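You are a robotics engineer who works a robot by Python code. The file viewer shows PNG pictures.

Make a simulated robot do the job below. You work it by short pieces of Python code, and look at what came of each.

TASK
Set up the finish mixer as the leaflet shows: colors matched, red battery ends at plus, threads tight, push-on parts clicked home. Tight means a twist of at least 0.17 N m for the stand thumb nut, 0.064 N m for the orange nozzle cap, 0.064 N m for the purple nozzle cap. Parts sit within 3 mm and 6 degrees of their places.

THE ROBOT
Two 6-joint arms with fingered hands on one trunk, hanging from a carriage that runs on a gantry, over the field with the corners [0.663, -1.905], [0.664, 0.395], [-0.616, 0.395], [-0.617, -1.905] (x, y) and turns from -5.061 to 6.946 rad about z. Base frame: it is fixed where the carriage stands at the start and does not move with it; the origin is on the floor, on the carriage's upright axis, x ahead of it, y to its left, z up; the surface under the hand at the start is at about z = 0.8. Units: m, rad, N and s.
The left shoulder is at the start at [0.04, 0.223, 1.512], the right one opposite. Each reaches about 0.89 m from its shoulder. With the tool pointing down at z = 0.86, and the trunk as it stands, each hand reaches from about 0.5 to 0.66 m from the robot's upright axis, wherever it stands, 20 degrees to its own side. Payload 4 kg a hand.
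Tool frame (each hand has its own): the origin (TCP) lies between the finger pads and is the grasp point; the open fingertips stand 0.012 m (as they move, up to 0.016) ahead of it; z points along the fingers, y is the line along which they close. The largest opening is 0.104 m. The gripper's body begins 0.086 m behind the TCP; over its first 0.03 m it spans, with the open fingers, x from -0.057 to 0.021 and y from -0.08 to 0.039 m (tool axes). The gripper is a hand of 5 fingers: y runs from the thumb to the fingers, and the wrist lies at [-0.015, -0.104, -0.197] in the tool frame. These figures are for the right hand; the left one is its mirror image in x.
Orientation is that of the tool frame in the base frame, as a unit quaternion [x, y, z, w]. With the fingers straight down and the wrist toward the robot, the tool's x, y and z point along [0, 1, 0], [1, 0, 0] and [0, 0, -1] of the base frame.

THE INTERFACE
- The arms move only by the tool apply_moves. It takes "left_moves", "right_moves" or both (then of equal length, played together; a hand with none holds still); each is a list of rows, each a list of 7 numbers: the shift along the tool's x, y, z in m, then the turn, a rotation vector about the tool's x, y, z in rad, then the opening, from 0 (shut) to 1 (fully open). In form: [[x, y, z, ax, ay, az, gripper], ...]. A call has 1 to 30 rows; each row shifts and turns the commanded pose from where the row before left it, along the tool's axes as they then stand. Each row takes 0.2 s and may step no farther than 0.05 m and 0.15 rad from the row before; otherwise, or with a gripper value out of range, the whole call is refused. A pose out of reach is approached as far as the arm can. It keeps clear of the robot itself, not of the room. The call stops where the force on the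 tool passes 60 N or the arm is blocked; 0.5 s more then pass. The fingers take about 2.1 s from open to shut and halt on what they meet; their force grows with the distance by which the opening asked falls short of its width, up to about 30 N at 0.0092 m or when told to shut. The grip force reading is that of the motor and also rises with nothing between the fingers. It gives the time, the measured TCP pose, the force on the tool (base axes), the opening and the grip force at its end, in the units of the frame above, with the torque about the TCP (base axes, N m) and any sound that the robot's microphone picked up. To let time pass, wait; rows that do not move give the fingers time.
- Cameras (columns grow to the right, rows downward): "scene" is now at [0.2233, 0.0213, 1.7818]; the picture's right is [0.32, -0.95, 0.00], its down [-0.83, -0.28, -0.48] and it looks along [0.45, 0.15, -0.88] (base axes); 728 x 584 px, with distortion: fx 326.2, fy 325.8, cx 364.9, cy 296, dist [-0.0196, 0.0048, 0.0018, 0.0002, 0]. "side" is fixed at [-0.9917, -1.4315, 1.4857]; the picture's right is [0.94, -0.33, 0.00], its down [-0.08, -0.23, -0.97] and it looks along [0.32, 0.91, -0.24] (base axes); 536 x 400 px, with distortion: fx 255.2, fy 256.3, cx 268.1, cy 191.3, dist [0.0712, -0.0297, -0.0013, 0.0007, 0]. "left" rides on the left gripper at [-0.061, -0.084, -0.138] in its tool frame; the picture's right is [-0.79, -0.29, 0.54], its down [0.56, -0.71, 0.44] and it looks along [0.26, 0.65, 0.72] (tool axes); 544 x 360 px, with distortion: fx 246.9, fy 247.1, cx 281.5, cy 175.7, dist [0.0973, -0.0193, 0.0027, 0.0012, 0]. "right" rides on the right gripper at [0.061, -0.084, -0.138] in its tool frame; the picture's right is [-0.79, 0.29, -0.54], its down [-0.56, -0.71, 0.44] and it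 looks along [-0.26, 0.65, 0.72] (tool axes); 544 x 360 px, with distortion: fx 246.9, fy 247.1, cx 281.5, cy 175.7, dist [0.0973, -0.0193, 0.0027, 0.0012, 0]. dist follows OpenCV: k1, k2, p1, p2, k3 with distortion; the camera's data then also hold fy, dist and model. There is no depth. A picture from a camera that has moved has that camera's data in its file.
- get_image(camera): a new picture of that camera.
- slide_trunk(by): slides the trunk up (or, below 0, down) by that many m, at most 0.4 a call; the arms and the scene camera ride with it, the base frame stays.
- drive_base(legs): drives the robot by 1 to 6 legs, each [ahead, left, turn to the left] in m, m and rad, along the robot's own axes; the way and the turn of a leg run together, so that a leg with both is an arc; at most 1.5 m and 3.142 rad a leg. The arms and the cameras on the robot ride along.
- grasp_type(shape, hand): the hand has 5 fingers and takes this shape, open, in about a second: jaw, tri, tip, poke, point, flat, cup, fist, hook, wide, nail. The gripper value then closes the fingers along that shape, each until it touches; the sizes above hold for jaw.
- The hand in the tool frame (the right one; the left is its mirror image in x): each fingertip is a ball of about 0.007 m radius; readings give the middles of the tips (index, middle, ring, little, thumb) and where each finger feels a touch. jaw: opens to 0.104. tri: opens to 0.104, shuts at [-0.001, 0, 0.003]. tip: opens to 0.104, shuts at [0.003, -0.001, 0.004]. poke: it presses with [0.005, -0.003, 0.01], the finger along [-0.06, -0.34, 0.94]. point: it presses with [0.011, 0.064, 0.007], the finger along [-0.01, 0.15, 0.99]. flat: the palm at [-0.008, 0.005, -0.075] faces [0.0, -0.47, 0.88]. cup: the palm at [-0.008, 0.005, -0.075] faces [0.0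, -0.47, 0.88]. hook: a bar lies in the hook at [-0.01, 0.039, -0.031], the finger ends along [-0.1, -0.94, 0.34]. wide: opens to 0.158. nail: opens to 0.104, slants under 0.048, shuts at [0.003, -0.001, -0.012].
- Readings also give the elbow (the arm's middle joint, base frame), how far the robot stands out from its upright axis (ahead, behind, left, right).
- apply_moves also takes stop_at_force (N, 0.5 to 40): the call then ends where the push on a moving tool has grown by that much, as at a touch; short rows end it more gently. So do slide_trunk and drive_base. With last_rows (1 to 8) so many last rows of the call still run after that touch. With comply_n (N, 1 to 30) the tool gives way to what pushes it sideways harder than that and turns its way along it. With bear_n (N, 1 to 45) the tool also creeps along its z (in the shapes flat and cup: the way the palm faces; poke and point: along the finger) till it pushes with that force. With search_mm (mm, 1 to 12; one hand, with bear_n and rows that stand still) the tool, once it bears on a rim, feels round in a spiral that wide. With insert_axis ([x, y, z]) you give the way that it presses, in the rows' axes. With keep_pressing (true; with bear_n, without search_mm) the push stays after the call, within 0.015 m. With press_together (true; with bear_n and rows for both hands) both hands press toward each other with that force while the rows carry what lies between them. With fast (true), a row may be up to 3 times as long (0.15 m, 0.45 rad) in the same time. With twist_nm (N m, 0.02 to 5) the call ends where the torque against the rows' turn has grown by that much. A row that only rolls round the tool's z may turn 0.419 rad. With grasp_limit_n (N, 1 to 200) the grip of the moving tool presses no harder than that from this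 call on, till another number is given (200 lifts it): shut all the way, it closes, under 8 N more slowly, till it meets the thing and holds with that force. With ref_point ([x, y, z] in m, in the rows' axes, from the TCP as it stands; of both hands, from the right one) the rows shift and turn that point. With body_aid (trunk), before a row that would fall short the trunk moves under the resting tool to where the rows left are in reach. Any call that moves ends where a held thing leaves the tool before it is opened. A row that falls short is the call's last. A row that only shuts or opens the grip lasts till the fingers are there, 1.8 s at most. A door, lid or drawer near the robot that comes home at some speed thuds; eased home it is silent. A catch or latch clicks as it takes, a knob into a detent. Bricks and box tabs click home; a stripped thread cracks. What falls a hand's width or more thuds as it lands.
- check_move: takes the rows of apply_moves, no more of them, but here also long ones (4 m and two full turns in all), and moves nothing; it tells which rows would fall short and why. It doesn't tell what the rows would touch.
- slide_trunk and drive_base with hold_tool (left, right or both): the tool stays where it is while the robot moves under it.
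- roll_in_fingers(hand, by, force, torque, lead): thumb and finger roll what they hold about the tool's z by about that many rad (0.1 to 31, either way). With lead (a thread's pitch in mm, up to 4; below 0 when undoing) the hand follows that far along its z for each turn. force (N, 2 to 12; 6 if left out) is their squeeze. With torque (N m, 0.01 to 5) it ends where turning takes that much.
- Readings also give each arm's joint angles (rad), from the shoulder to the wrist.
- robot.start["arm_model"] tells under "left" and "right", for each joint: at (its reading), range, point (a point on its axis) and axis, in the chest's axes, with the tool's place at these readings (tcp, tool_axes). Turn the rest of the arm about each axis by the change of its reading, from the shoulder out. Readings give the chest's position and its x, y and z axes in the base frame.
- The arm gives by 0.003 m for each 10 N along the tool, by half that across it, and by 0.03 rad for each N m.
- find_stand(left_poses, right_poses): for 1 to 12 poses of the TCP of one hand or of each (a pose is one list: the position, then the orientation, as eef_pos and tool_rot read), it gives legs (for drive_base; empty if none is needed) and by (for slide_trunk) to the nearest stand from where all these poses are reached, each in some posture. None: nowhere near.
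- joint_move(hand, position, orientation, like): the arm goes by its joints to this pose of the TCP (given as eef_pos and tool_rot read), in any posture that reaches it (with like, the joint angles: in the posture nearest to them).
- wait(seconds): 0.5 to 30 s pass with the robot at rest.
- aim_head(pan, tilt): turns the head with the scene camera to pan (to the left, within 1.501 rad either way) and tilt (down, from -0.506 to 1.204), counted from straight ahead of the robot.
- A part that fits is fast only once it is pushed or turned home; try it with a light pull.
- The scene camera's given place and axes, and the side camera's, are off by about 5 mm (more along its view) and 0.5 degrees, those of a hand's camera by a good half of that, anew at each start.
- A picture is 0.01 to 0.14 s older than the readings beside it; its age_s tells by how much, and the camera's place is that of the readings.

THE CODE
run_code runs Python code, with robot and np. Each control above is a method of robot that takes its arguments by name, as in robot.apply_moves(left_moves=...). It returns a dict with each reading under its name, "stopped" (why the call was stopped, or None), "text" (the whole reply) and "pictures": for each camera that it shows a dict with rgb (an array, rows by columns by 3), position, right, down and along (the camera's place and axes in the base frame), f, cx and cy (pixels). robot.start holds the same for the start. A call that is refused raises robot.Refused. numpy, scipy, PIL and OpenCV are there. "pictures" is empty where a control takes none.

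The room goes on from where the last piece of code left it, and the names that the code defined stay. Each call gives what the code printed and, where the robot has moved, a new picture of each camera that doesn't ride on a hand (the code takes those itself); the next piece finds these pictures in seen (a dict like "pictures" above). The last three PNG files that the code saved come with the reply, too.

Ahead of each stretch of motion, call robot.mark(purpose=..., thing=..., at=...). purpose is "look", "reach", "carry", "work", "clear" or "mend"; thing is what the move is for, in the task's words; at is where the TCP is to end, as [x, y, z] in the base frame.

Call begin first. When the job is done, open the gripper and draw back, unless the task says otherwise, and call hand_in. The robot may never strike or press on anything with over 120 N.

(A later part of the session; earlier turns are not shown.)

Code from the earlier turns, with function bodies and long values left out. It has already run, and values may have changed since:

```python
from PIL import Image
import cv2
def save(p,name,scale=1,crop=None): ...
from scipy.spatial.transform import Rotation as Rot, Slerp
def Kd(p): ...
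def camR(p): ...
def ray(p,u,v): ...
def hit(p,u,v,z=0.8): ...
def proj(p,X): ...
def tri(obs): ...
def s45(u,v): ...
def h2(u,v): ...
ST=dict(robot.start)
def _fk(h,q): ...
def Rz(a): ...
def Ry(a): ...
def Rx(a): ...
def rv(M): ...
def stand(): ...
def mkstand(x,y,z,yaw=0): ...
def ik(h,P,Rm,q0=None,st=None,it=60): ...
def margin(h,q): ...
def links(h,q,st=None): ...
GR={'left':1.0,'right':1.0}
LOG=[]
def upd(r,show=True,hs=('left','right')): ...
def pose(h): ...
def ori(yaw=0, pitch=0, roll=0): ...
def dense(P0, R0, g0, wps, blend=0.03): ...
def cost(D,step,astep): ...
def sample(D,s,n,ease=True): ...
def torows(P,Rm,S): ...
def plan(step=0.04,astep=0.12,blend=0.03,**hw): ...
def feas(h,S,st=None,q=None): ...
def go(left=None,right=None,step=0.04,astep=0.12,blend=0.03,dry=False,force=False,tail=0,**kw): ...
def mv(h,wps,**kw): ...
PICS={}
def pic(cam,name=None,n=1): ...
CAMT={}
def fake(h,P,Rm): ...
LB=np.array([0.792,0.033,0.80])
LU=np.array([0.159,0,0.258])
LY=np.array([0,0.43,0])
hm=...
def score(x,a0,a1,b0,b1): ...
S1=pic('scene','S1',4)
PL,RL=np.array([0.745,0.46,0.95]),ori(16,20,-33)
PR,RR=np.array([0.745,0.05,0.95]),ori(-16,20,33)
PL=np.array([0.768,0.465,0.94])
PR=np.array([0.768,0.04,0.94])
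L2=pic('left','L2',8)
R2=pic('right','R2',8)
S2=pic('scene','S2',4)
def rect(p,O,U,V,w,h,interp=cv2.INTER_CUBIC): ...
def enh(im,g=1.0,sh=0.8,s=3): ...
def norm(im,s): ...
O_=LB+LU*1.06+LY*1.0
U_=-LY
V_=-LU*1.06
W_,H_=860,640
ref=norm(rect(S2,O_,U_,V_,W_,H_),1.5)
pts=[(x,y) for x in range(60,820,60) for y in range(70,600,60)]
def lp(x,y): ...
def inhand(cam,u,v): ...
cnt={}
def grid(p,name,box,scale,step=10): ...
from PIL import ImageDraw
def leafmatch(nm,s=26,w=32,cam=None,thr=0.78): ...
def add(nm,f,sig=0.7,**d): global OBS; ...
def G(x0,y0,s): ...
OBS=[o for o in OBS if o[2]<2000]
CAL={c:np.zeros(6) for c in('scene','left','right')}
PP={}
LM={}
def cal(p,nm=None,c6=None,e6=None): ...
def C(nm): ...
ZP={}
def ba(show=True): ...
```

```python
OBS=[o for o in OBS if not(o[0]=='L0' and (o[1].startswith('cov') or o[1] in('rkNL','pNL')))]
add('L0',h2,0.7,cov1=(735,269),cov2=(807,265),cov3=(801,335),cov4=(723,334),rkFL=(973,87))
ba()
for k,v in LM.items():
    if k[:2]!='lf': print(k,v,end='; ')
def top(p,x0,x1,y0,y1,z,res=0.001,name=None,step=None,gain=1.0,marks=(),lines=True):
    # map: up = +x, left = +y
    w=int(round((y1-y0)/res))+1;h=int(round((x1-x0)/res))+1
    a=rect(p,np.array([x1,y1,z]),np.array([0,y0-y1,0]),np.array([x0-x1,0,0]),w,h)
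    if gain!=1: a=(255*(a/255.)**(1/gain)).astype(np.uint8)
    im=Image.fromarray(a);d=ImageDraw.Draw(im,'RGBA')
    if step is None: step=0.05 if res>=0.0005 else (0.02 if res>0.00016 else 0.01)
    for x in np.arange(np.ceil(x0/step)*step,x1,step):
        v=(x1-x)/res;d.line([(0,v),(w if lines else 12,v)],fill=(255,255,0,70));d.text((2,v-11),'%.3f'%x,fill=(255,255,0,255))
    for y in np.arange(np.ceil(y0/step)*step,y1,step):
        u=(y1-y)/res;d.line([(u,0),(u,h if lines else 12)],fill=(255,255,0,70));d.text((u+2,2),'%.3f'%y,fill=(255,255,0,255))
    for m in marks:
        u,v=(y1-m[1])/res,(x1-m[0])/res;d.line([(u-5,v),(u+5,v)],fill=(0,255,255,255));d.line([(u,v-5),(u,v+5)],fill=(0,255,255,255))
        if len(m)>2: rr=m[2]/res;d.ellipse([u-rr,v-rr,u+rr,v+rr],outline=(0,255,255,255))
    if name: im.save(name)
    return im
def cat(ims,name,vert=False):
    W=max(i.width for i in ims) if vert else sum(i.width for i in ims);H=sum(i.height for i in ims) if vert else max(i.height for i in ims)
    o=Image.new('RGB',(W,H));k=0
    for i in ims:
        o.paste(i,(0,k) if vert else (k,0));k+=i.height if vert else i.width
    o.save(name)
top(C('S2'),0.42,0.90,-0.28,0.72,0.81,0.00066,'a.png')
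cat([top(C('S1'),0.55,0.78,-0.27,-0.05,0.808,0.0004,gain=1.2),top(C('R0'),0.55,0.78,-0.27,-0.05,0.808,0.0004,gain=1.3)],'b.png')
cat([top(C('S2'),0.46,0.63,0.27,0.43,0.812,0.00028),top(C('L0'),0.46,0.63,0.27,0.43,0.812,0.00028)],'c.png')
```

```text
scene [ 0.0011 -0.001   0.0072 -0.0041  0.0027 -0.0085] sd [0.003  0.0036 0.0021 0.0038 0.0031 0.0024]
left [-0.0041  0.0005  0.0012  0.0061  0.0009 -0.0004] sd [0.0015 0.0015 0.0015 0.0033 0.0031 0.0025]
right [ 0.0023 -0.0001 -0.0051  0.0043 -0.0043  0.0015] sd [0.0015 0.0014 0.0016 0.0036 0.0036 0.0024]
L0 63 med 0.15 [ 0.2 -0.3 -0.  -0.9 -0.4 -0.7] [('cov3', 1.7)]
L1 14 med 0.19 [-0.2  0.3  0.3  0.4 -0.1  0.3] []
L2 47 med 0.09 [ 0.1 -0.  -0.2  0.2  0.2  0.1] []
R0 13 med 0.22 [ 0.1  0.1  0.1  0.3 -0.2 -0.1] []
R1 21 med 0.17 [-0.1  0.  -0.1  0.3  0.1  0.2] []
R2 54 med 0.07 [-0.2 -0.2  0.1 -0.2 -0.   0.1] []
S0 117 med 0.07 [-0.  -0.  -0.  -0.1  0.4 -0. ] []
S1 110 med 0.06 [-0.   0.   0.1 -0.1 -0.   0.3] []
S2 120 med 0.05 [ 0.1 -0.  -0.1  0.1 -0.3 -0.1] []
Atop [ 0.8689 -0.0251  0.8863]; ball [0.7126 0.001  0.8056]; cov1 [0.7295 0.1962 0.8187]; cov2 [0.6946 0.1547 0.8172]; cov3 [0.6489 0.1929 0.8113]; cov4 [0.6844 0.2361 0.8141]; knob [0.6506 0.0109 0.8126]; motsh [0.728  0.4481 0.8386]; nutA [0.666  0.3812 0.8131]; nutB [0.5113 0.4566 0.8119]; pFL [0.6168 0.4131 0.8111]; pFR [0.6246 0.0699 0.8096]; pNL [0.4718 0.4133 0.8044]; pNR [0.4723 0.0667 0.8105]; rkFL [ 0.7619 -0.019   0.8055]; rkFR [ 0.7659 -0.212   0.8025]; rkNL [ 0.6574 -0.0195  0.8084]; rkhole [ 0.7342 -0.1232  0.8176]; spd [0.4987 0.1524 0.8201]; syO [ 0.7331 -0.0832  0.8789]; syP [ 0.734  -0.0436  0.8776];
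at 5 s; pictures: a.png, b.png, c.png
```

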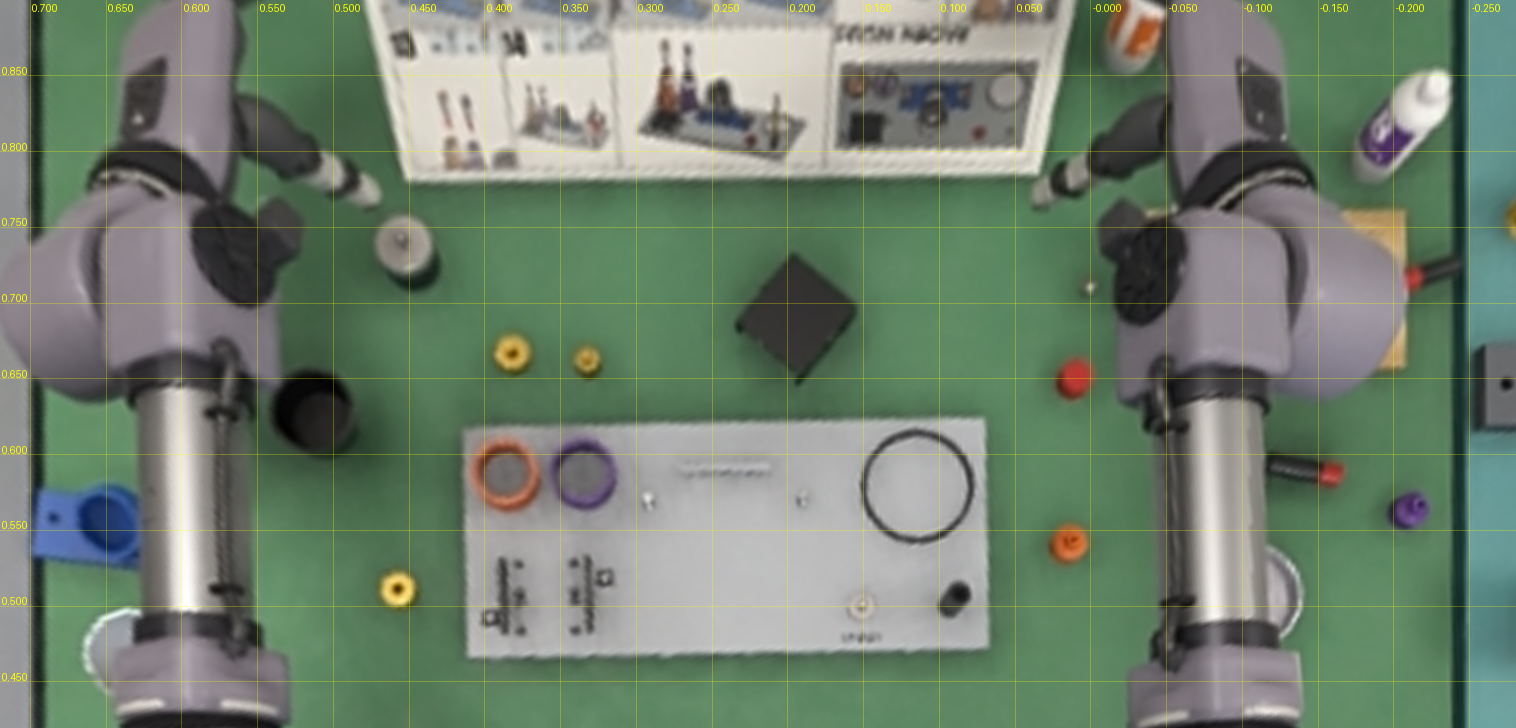

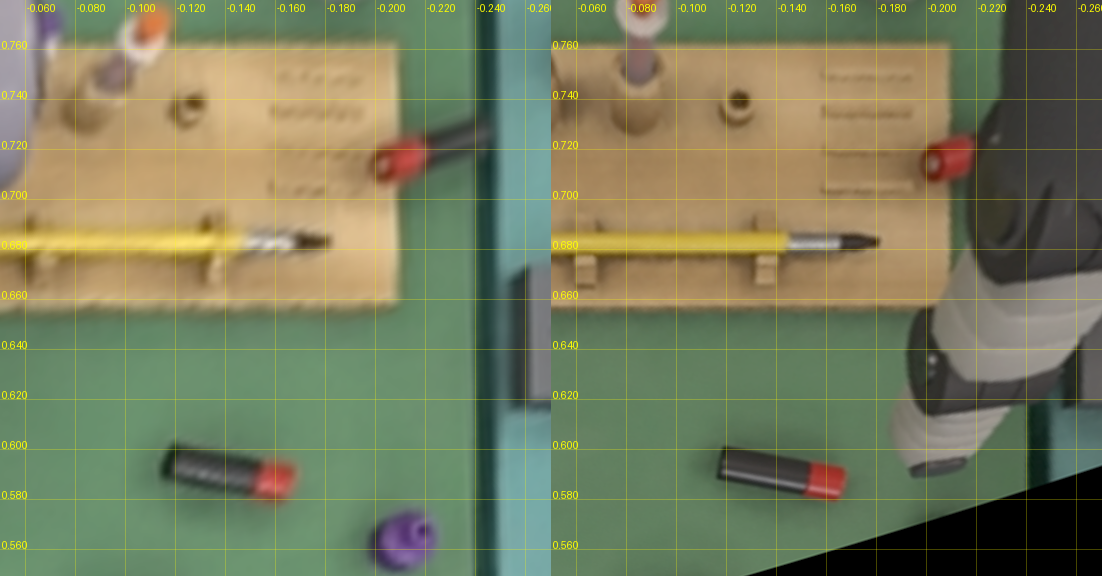

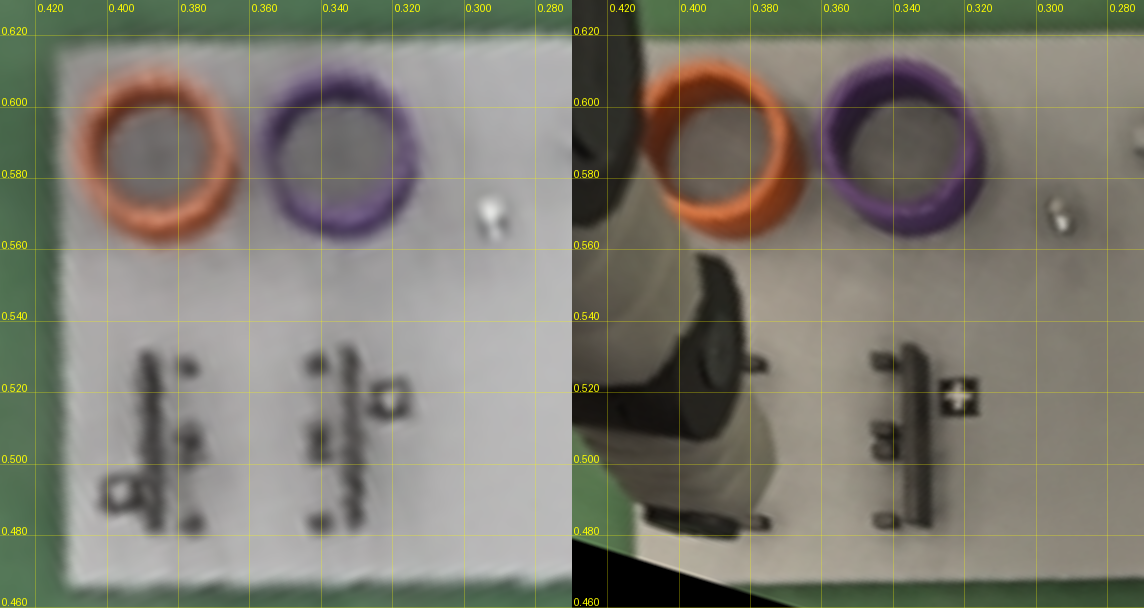

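```python
for nm,p in PICS.items():
    if p['cam']!='scene':
        P,Rm=p['tool'];print(nm,Rm.T@(p['position']-P),np.round(rv(Rm.T@camR(p)@CAMT[p['cam']][1].T),4))
    else: print(nm,p['stand'][1].T@(p['position']-p['stand'][0]),p['base'])
def q4(Rm): return [float(x) for x in Rot.from_matrix(Rm).as_quat()]
def PZ(P,Rm): return [float(x) for x in P]+q4(Rm)
def fs(**kw):
    r=robot.find_stand(**{h+'_poses':[PZ(*p) for p in v] for h,v in kw.items()});print(r['text'])
fs(right=[([0.59,-0.142,0.807],ori(-9)),([0.59,-0.142,0.9],ori(-9))])
fs(right=[([0.721,-0.222,0.81],ori(17)),([0.721,-0.222,0.9],ori(17))])
fs(right=[([0.518,0.36,0.817],ori(0)),([0.493,0.36,0.817],ori(0)),([0.5,0.36,0.9],ori(0))])
fs(left=[([0.518,0.36,0.817],ori(0)),([0.493,0.36,0.817],ori(0)),([0.5,0.36,0.9],ori(0))])
for st in [(0.0,0.39,1.42,0.3),(0.0,0.39,1.42,0.45),(0.0,0.3,1.42,0.5),(0,0.2,1.42,0.7)]:
    print(st,ik('right',[0.5,0.36,0.817],ori(0),st=mkstand(*st)))
```

```text
S0 [0.2243 0.0202 0.27  ] [-0.0012, -0.0001, 0.002]
L0 [-0.0587 -0.0841 -0.1365] [0. 0. 0.]
R0 [ 0.06   -0.0849 -0.1376] [0. 0. 0.]
S1 [0.2242 0.0212 0.2708] [0.0798, 0.2187, 0.004]
L1 [-0.0616 -0.0844 -0.1354] [-0.0006 -0.0003  0.0003]
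R1 [ 0.0603 -0.0845 -0.1378] [0.0019 0.0004 0.0006]
L2 [-0.0607 -0.0841 -0.1381] [ 0.0017 -0.0004  0.0003]
R2 [ 0.0616 -0.0836 -0.1363] [0.0034 0.0035 0.0019]
S2 [0.2242 0.0213 0.2707] [0.0798, 0.2187, 0.004]
legs: []
by: -0.1
legs: [[0.075, -0.075, 0.0]]
by: -0.2
legs: [[-0.075, 0.075, 0.0], [0.0, 0.0, 0.524]]
by: 0.0
legs: [[0.0, -0.15, 0.0]]
by: 0.0
(0.0, 0.39, 1.42, 0.3) (array([-0.0236, -0.2858,  0.    ,  1.374 , -0.5998, -0.7674,  0.5137]), 1.594029279971598e-05)
(0.0, 0.39, 1.42, 0.45) (array([-0.1067, -0.1718,  0.    ,  1.485 , -0.551 , -0.823 ,  0.6441]), 9.322174609488616e-06)
(0.0, 0.3, 1.42, 0.5) (array([-0.0107, -0.2902,  0.    ,  1.3268, -0.7621, -0.8169,  0.8034]), 1.1770246715150646e-06)
(0, 0.2, 1.42, 0.7) (array([ 0.0723, -0.2746,  0.    ,  1.2143, -0.865 , -0.9043,  1.072 ]), 6.414951004440146e-05)
at 5 s; pictures: scene, side
```

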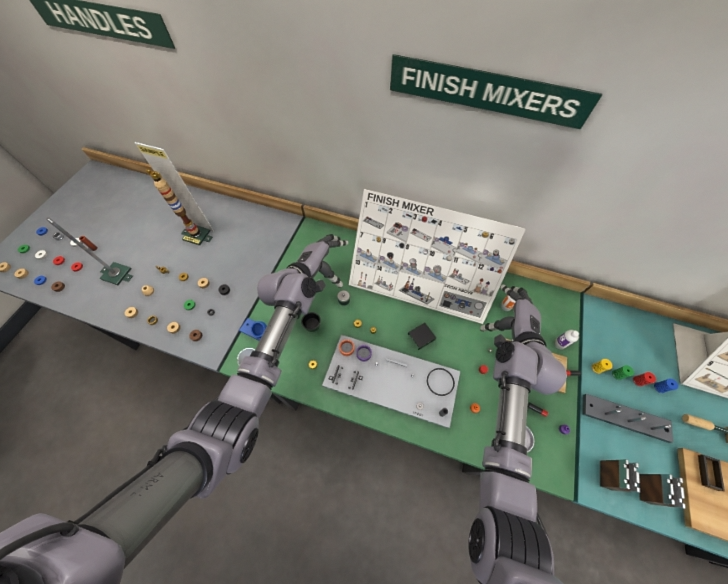

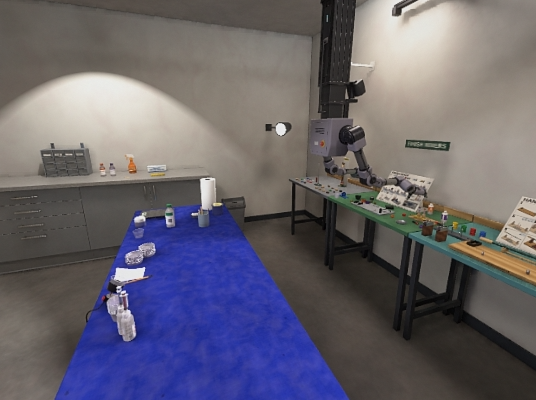

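```python
def shape(h,s):
    r=upd(robot.grasp_type(shape=s,hand=h),hs=());GR[h]=1.0;print(h,s,ST[h+'_fingertips'],ST[h+'_finger_gap'])
B1=np.array([0.5903,-0.1423,0.807]);Rb=ori(-9.9)
Pg=B1+Rb@np.array([0.002,0,0]);Pg[2]=0.86
robot.mark(purpose="reach",thing="battery",at=[float(Pg[0]),float(Pg[1]),0.813])
shape('right','tri')
go(left=[([0.62,0.50,1.03],ori(0))],right=[([0.68,-0.05,0.96],ori(-10,8,12),0.7),(Pg,Rb,0.36)],blend=0.06)
print(ST['right_fingertips'])
R3=pic('right','R3',4)
def tips(h,p=None):
    P,Rm=pose(h);return P+np.array(ST[h+'_fingertips'])@Rm.T
def over(p,box,scale,pts=(),circ=(),segs=(),name=None,gain=1.0):
    im=grid(p,None,box,scale)
    if gain!=1: im=Image.fromarray((255*(np.array(im)/255.)**(1/gain)).astype(np.uint8))
    d=ImageDraw.Draw(im,'RGBA');T=lambda uv:((uv[0]-box[0])*scale,(uv[1]-box[1])*scale)
    for X in pts:
        u,v=T(proj(p,X));d.line([(u-5,v),(u+5,v)],fill=(0,255,255,255));d.line([(u,v-5),(u,v+5)],fill=(0,255,255,255))
    for c in circ:
        X,rr=np.array(c[0],float),c[1];n=np.array(c[2],float) if len(c)>2 else X-p['position'];n=n/np.linalg.norm(n)
        a=np.cross(n,[0.3,0.5,0.81]);a/=np.linalg.norm(a);b=np.cross(n,a);t=np.linspace(0,2*np.pi,40)[:,None]
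        d.line([T(q) for q in proj(p,X+rr*(np.cos(t)*a+np.sin(t)*b))],fill=(0,255,255,170))
    for s in segs:
        d.line([T(q) for q in proj(p,np.linspace(s[0],s[1],8))],fill=(255,0,255,200))
    if name: im.save(name)
    return im
over(C('R3'),(100,100,400,360),4,circ=[(t,0.007) for t in tips('right')]+[(B1+s*0.025*Rb[:,0],0.007,Rb[:,0]) for s in(-1,1)],name='a.png',gain=1.3)
```

```text
t 6.0 stopped: None | 
right tri [[0.0103, 0.058, 0.0023], [-0.0099, 0.0589, 0.0035], [-0.0262, -0.0069, -0.0507], [-0.0425, -0.0101, -0.0542], [-0.0001, -0.0593, 0.0018]] 0.1037
t 8.3 stopped: None | left joints allow a turn about the tool's z of: [1.571, -0.873] | right joints allow a turn about the tool's z of: [2.269, -1.92]
  left P [0.6198 0.4992 1.0301] rot [0.2 0.  0.3] F [0.2, -0.1, 1.2] T [0.04, 0.02, 0.02] gap 0.104 grip 0.2
  right P [ 0.5901 -0.1392  0.8616] rot [  0.   -0.2 -10. ] F [0.3, -0.2, 0.0] T [-0.01, 0.01, 0.03] gap 0.0574 grip 6.7
[[0.0114, 0.0557, 0.0033], [-0.01, 0.0256, 0.0041], [-0.0258, -0.0071, -0.0554], [-0.0413, -0.0102, -0.0619], [0.0004, -0.0278, 0.0032]]
at 9 s; pictures: scene, side, a.png
```

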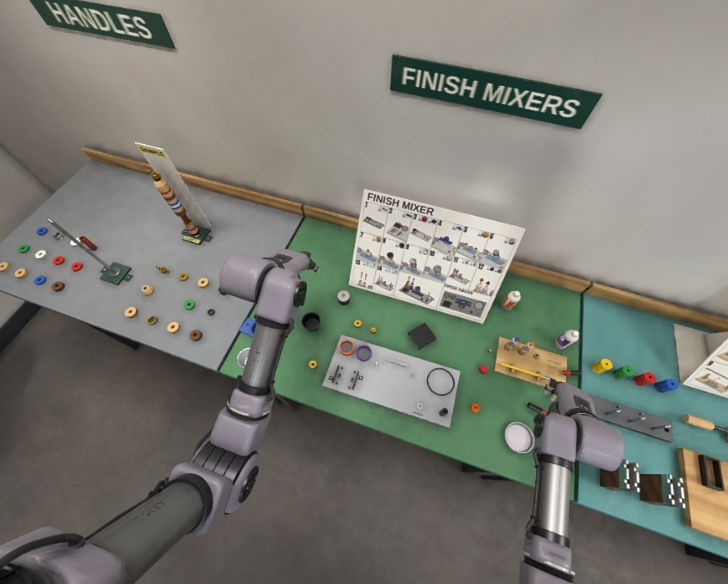

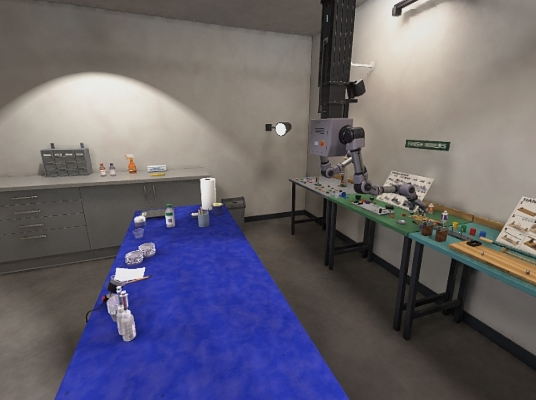

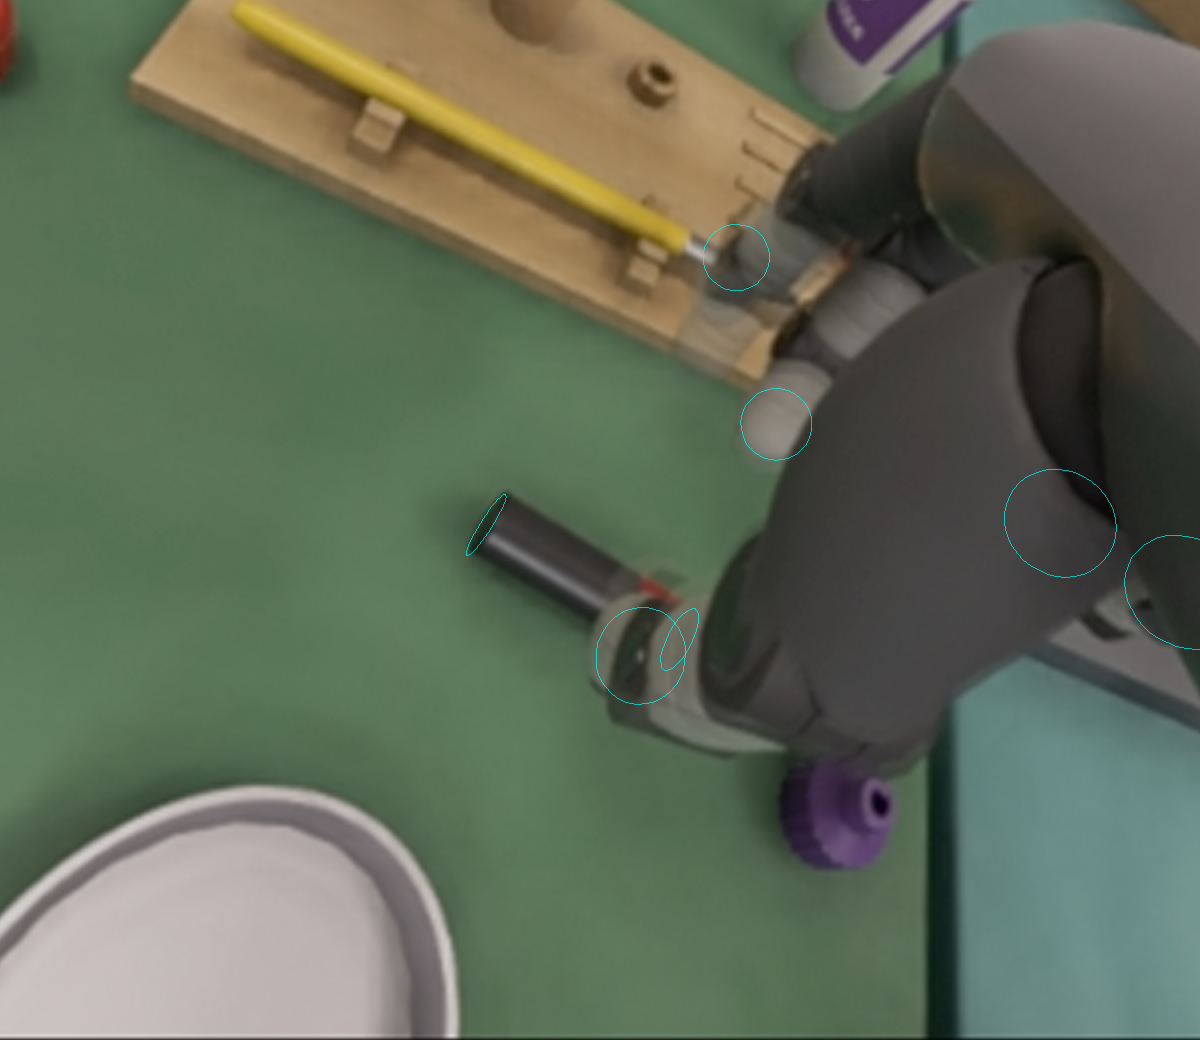

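```python
print(LOG[-1]['text'])
R3=pic('right','R3',4)
over(C('R3'),(100,100,400,360),3,circ=[(t,0.007) for t in tips('right')]+[(B1+s*0.025*Rb[:,0],0.007,Rb[:,0]) for s in(-1,1)],name='a.png',gain=1.3)
print(R3['position'],pose('right')[1].T@(R3['position']-pose('right')[0]))
```

```text
t: 8.3
left_eef_pos: [0.6198, 0.4992, 1.0301]
left_tool_rot: [0.705, 0.709, 0.001, -0.001]
left_ft_force: [0.2, -0.1, 1.2]
left_wrist_torque: [0.04, 0.02, 0.02]
left_finger_gap: 0.104
left_grip_force: 0.2
left_shape: jaw
left_fingertips: [[-0.011, 0.0577, 0.0036], [0.0097, 0.0595, 0.0043], [0.0312, 0.059, -0.0002], [0.0548, 0.0545, -0.0179], [-0.0002, -0.0592, 0.0024]]
left_joint angles: [0.246, 0.03, 0.0, 1.859, 0.024, -1.461, 0.014]
left_elbow: [0.2349, 0.4541, 1.098]
right_eef_pos: [0.5901, -0.1392, 0.8616]
right_tool_rot: [0.766, 0.643, 0.001, 0.001]
right_ft_force: [0.3, -0.2, 0.0]
right_wrist_torque: [-0.01, 0.01, 0.03]
right_finger_gap: 0.0574
right_grip_force: 6.7
right_shape: tri
right_fingertips: [[0.0114, 0.0557, 0.0033], [-0.01, 0.0256, 0.0041], [-0.0258, -0.0071, -0.0554], [-0.0413, -0.0102, -0.0619], [0.0004, -0.0278, 0.0032]]
right_joint angles: [0.077, 0.175, 0.0, 1.468, 0.058, -0.908, 0.199]
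right_elbow: [0.1753, -0.0649, 1.0879]
left joints allow a turn about the tool's z of: [1.571, -0.873]
right joints allow a turn about the tool's z of: [2.269, -1.92]
trunk travel left (down, up): [-0.595, 0.205]
robot x, y, heading: [0.0798, 0.2187, 0.004]
stands out: [0.615, 0.094, 0.342, 0.424]
chest position: [0.0793, 0.2196, 1.4218]
chest axes: [[1.0, 0.0, 0.0], [0.0, 1.0, 0.0], [0.0, 0.0, 1.0]]
head pan, tilt: [0.325, 1.07]
[ 0.5168 -0.065   0.9981] [ 0.0604 -0.0847 -0.1367]
at 9 s; pictures: a.png
```

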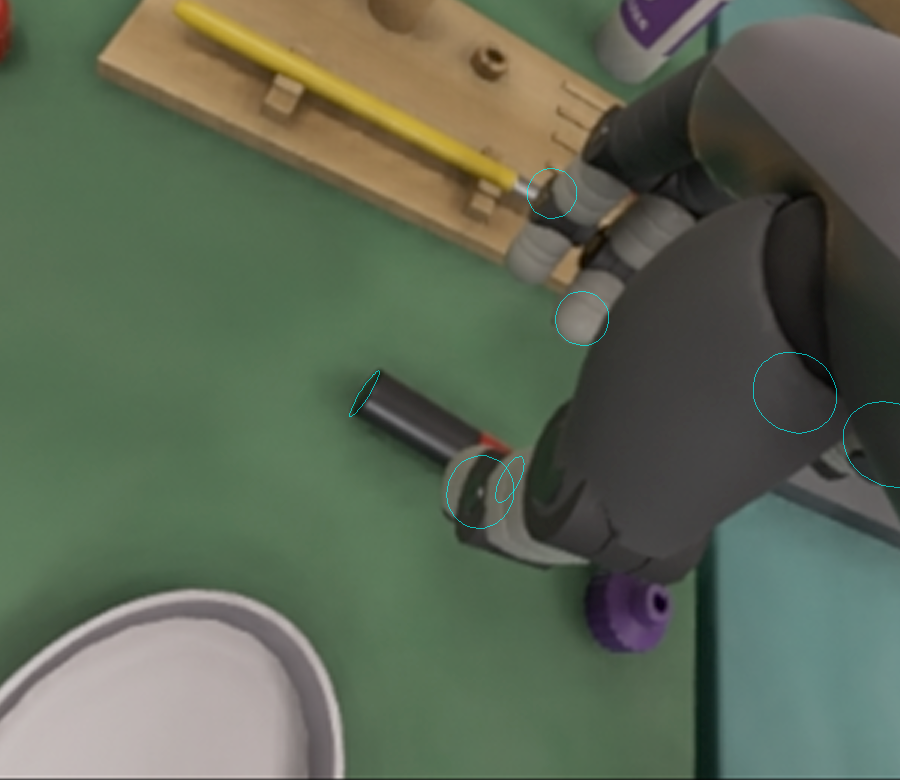

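```python
r=upd(robot.wait(seconds=1.0),hs=('right',));print(ST['right_fingertips'])
R3=pic('right','R3',4)
over(C('R3'),(100,100,400,360),3,circ=[(t,0.007) for t in tips('right')]+[(B1+s*0.025*Rb[:,0],0.007,Rb[:,0]) for s in(-1,1)],name='a.png',gain=1.3)
print(R3['position'],pose('right')[1].T@(R3['position']-pose('right')[0]))
```

```text
t 10.3 stopped: None | 
  right P [ 0.5902 -0.1389  0.8618] rot [  0.   -0.2 -10. ] F [-0.2, -0.2, -0.2] T [0.0, -0.04, -0.01] gap 0.0387 grip 0.0
    right_mean force: [0.08, 0.12, 0.01]
[[0.0075, 0.0265, 0.0038], [-0.01, 0.0256, 0.0041], [-0.0258, -0.0071, -0.0554], [-0.0421, -0.0097, -0.0605], [-0.0003, -0.0266, 0.0034]]
[ 0.5168 -0.0651  0.998 ] [ 0.06   -0.0847 -0.1364]
at 10 s; pictures: scene, side, a.png
```

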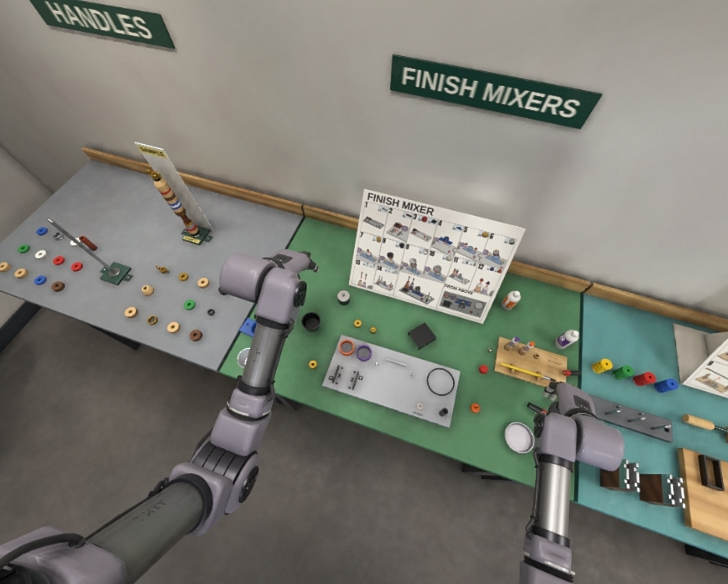

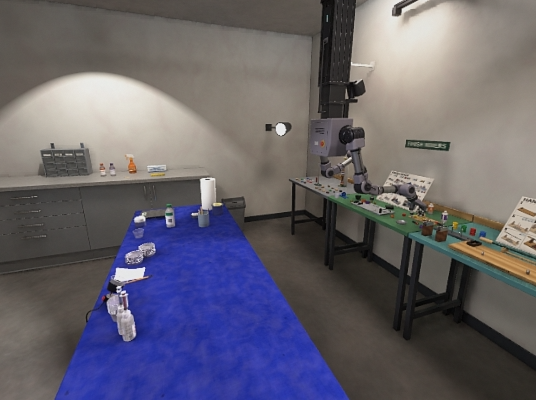

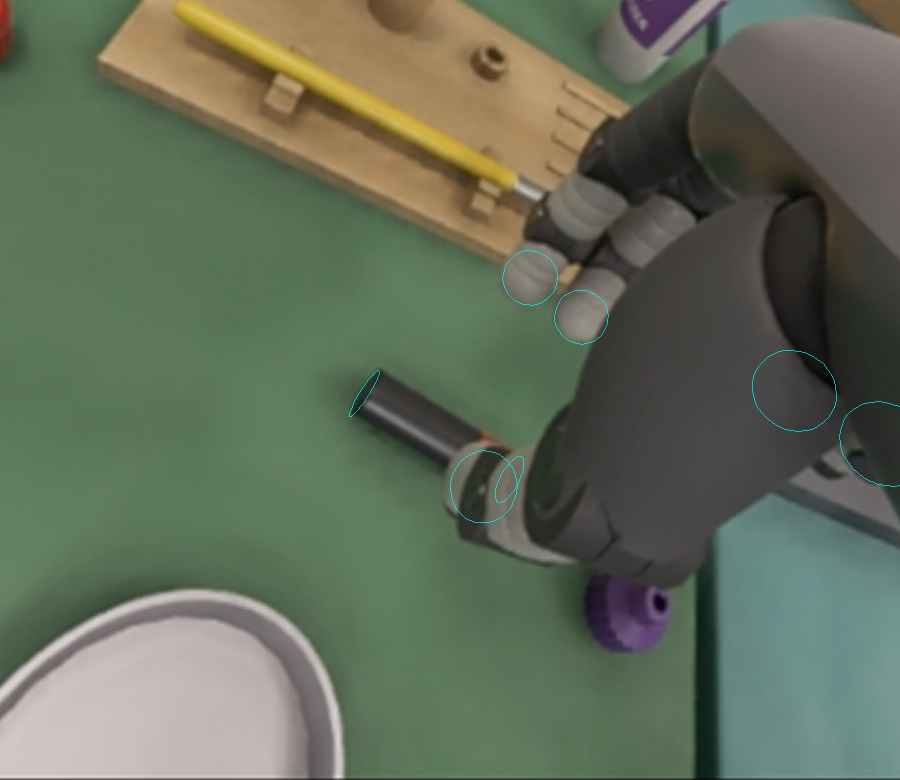

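```python
def grip(h,g=0.0,limit=None,n=1,**kw):
    if limit is not None: kw['grasp_limit_n']=limit
    r=upd(robot.apply_moves(**{h+'_moves':[[0,0,0,0,0,0,g]]*n},**kw),hs=(h,));GR[h]=g
    print('   tips',ST[h+'_fingertips'][:2],ST[h+'_fingertips'][4]);return r
Pg[2]=0.8125
mv('right',[(Pg,Rb,0.30)],step=0.015)
grip('right',0.0,limit=14)
R4=pic('right','R4',2)
over(C('R4'),(150,130,380,330),4,circ=[(t,0.007) for t in tips('right')[[0,1,4]]]+[(B1+s*0.025*Rb[:,0],0.007,Rb[:,0]) for s in(-1,1)],name='a.png',gain=1.3)
```

```text
t 11.9 stopped: None | right joints allow a turn about the tool's z of: [1.92, -1.396]
  right P [ 0.5915 -0.1395  0.8118] rot [  0.1   0.1 -10. ] F [-0.9, -0.5, 3.4] T [0.02, 0.02, 0.04] gap 0.029 grip 0.0
    right_touch: [[0.0123, 0.0231, 0.0124], -, -, -, -]
t 12.6 stopped: None | right joints allow a turn about the tool's z of: [1.92, -1.396]
  right P [ 0.591  -0.1398  0.8131] rot [  0.    0.3 -10. ] F [-1.4, 0.3, 5.2] T [0.06, 0.1, 0.02] gap 0.0131 grip 0.0
    right_mean force: [-1.03, 0.46, 3.69]
    right_touch: [-, -, -, -, [0.0029, -0.0212, 0.0122]]
   tips [[0.0068, 0.0142, 0.0039], [-0.0108, 0.0137, 0.0039]] [0.0003, -0.0179, 0.0032]
at 13 s; pictures: scene, side, a.png
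```

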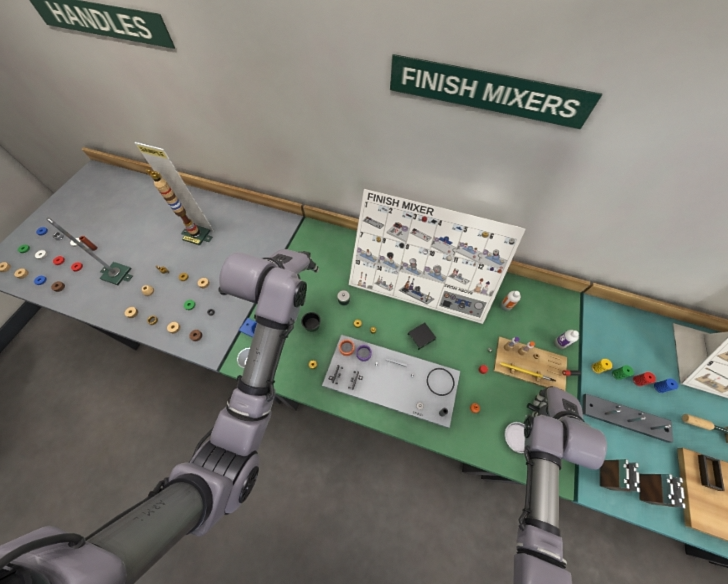

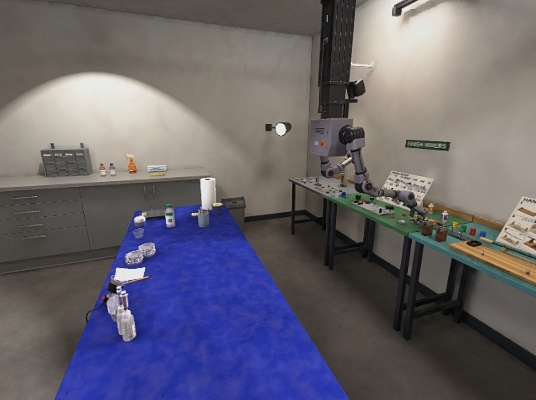

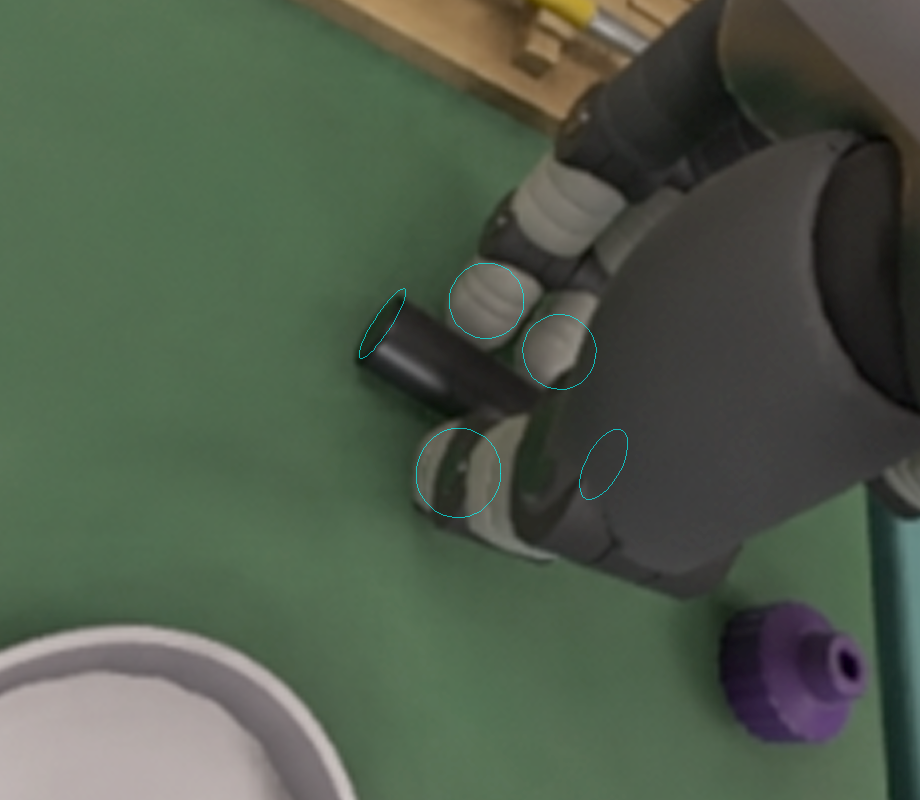

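```python
r=upd(robot.apply_moves(right_moves=[[0,0,-0.001,0,0,0,0],[0,0,0,0,0,0,0],[0,0,0,0,0,0,0],[0,0,0,0,0,0,0]]),hs=('right',));print(ST['right_fingertips'])
R4=pic('right','R4',2)
over(C('R4'),(150,130,380,330),4,circ=[(t,0.007) for t in tips('right')[[0,1,4]]]+[(B1+s*0.025*Rb[:,0],0.007,Rb[:,0]) for s in(-1,1)],name='a.png',gain=1.3)
```

```text
t 13.8 stopped: None | right joints allow a turn about the tool's z of: [1.92, -1.396]
  right P [ 0.591  -0.1398  0.8127] rot [ -0.2   0.3 -10. ] F [-0.5, 0.3, 1.7] T [0.01, -0.01, 0.02] gap 0.008 grip 14.3
    right_mean force: [-0.33, 0.28, 1.32]
    right_touch: [[0.007, 0.0053, 0.0049], [-0.0101, 0.0068, 0.0042], -, -, [-0.0001, -0.0073, 0.004]]
[[0.0064, 0.0106, 0.0034], [-0.0101, 0.0098, 0.0042], [-0.0262, -0.0077, -0.0622], [-0.0424, -0.0089, -0.0685], [-0.0004, -0.013, 0.0031]]
at 14 s; pictures: scene, side, a.png
```

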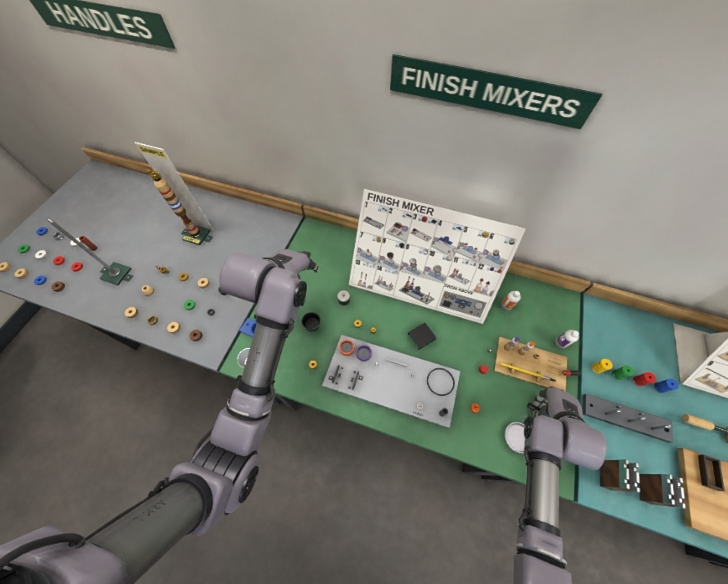

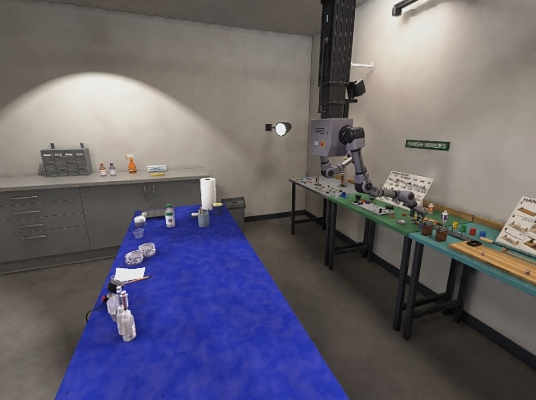

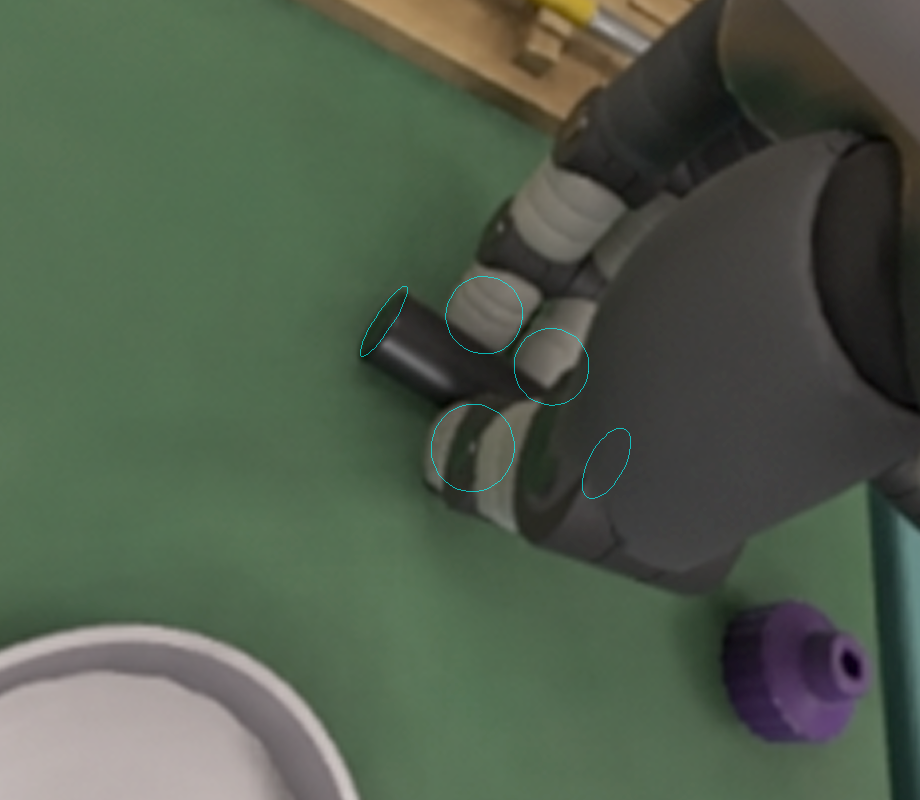

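```python
def base(): return np.array(ST['robot x, y, heading'],float)
def heading(): c,Cx=stand();return float(np.arctan2(Cx[1,0],Cx[0,0]))
def leg(x,y,hd):
    b=base();h0=heading();th=np.radians(hd)-h0
    d=Rz(-h0)[:2,:2]@(np.array([x,y])-b[:2])
    if abs(th)>1e-3:
        V=np.array([[np.sin(th),-(1-np.cos(th))],[1-np.cos(th),np.sin(th)]])/th;d=np.linalg.solve(V,d)
    return [float(d[0]),float(d[1]),float(th)]
def drive(x,y,hd,**kw):
    r=upd(robot.drive_base(legs=[leg(x,y,hd)],**kw));print('  base',ST['robot x, y, heading'],heading());return r
def pre(P,Rm,x,y,hd):
    # pose now that becomes (P,Rm) after driving to the stand (x,y,hd)
    b=base();M=Rz(heading()-np.radians(hd))
    return M@(np.array(P,float)-[x,y,0])+[b[0],b[1],0],M@Rm
def post(P,Rm,x,y,hd):
    b=base();M=Rz(np.radians(hd)-heading())
    return M@(np.array(P,float)-[b[0],b[1],0])+[x,y,0],M@Rm
def chk(h,poses):
    rows=torows(*pose(h),[(np.array(p,float),r,GR[h]) for p,r in poses])
    c=robot.check_move(**{h+'_moves':rows});bad=[l for l in c['text'].split('\n') if 'fall short' in l]
    print('chk',bad if bad else 'ok');return not bad
GR['right']=0.0
STB=(-0.02,0.37,25)
Pa,Ra=pre([0.518,0.362,0.865],ori(1),*STB);print(Pa)
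chk('right',[(Pa,Ra),pre([0.518,0.36,0.82],ori(1),*STB),pre([0.493,0.36,0.82],ori(1),*STB)])
P,Rm=pose('right')
robot.mark(purpose="carry",thing="battery",at=[0.518,0.36,0.823])
Pa[2]=0.885
mv('right',[(P+[0,0,0.06],Rm),(Pa,Ra)],blend=0.04)
drive(*STB)
R5=pic('right','R5',3);S3=pic('scene','S3',3)
save(R5,'a.png',2)
```

```text
[ 0.564  -0.0159  0.865 ]
chk ok
t 15.5 stopped: None | right joints allow a turn about the tool's z of: [0.0, -3.491]
  right P [ 0.5636 -0.0165  0.8831] rot [  0.2  -0.1 -23.8] F [0.7, 0.4, -0.4] T [-0.01, -0.01, 0.01] gap 0.008 grip 14.7
    right_touch: [[0.0055, 0.0063, 0.0055], [-0.0102, 0.0059, 0.0041], -, -, [-0.0007, -0.0076, 0.0042]]
t 17.4 stopped: None | 
  left P [0.3483 0.8539 1.0292] rot [-0.2  0.2 25.5] F [-0.6, 0.2, -0.4] T [-0.03, -0.02, 0.03] gap 0.104 grip 0.0
  right P [0.5179 0.3619 0.8835] rot [0.3 0.  1.3] F [0.0, 1.0, -0.2] T [-0.05, -0.03, -0.03] gap 0.0089 grip 13.8
    right_touch: [[0.0064, 0.0056, 0.0041], [-0.0101, 0.0051, 0.0047], -, -, [0.0005, -0.0083, 0.0043]]
  base [-0.0185, 0.3712, 0.439] 0.4381979087361967
at 17 s; pictures: scene, side, a.png
```

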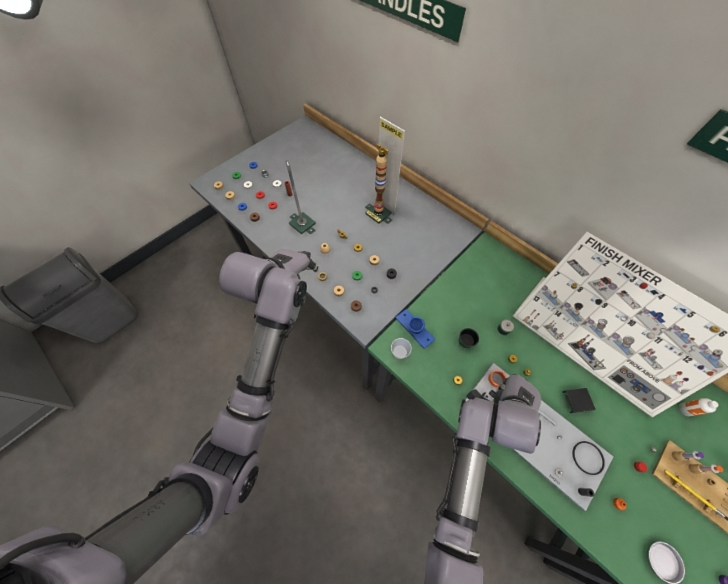

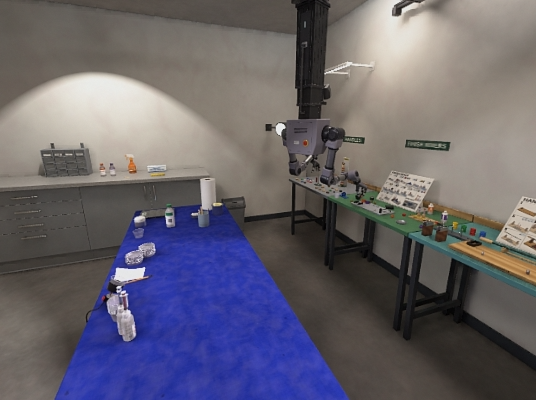

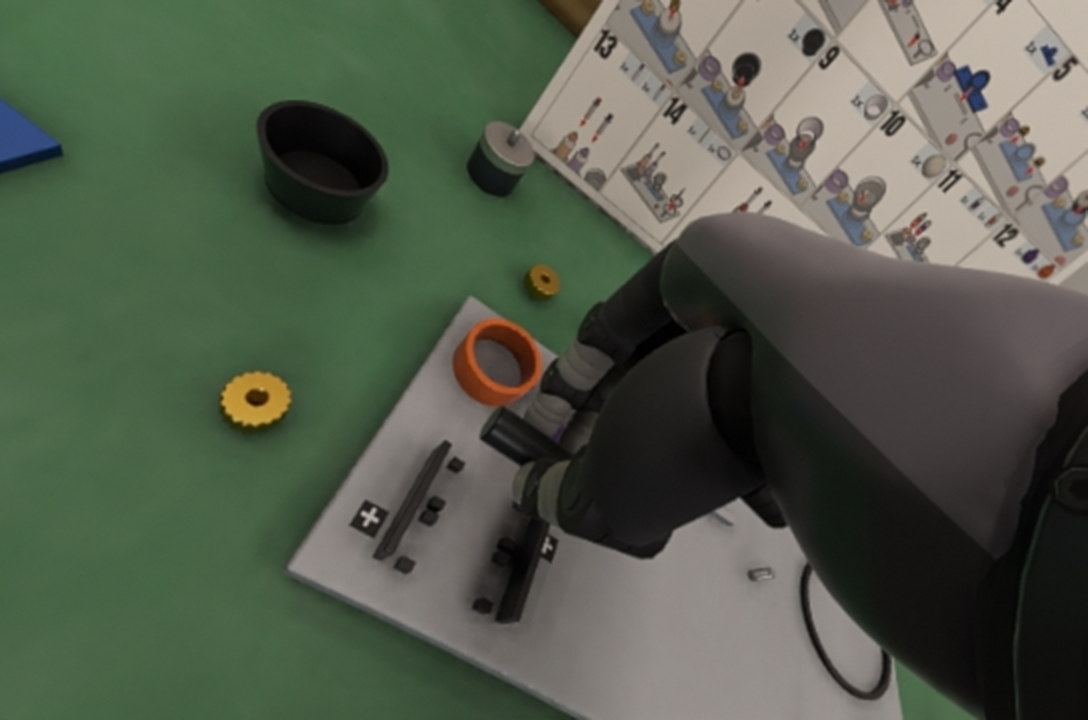

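```python
grid(R5,'a.png',(135,190,305,330),8)
cat([top(C('R5'),0.46,0.56,0.30,0.42,0.81,0.00016,gain=1.3),top(C('L0'),0.46,0.56,0.30,0.42,0.81,0.00016,gain=1.3)],'b.png')
grid(S3,'c.png',(380,290,680,520),4)
```

```text
at 17 s; pictures: a.png, b.png, c.png
```

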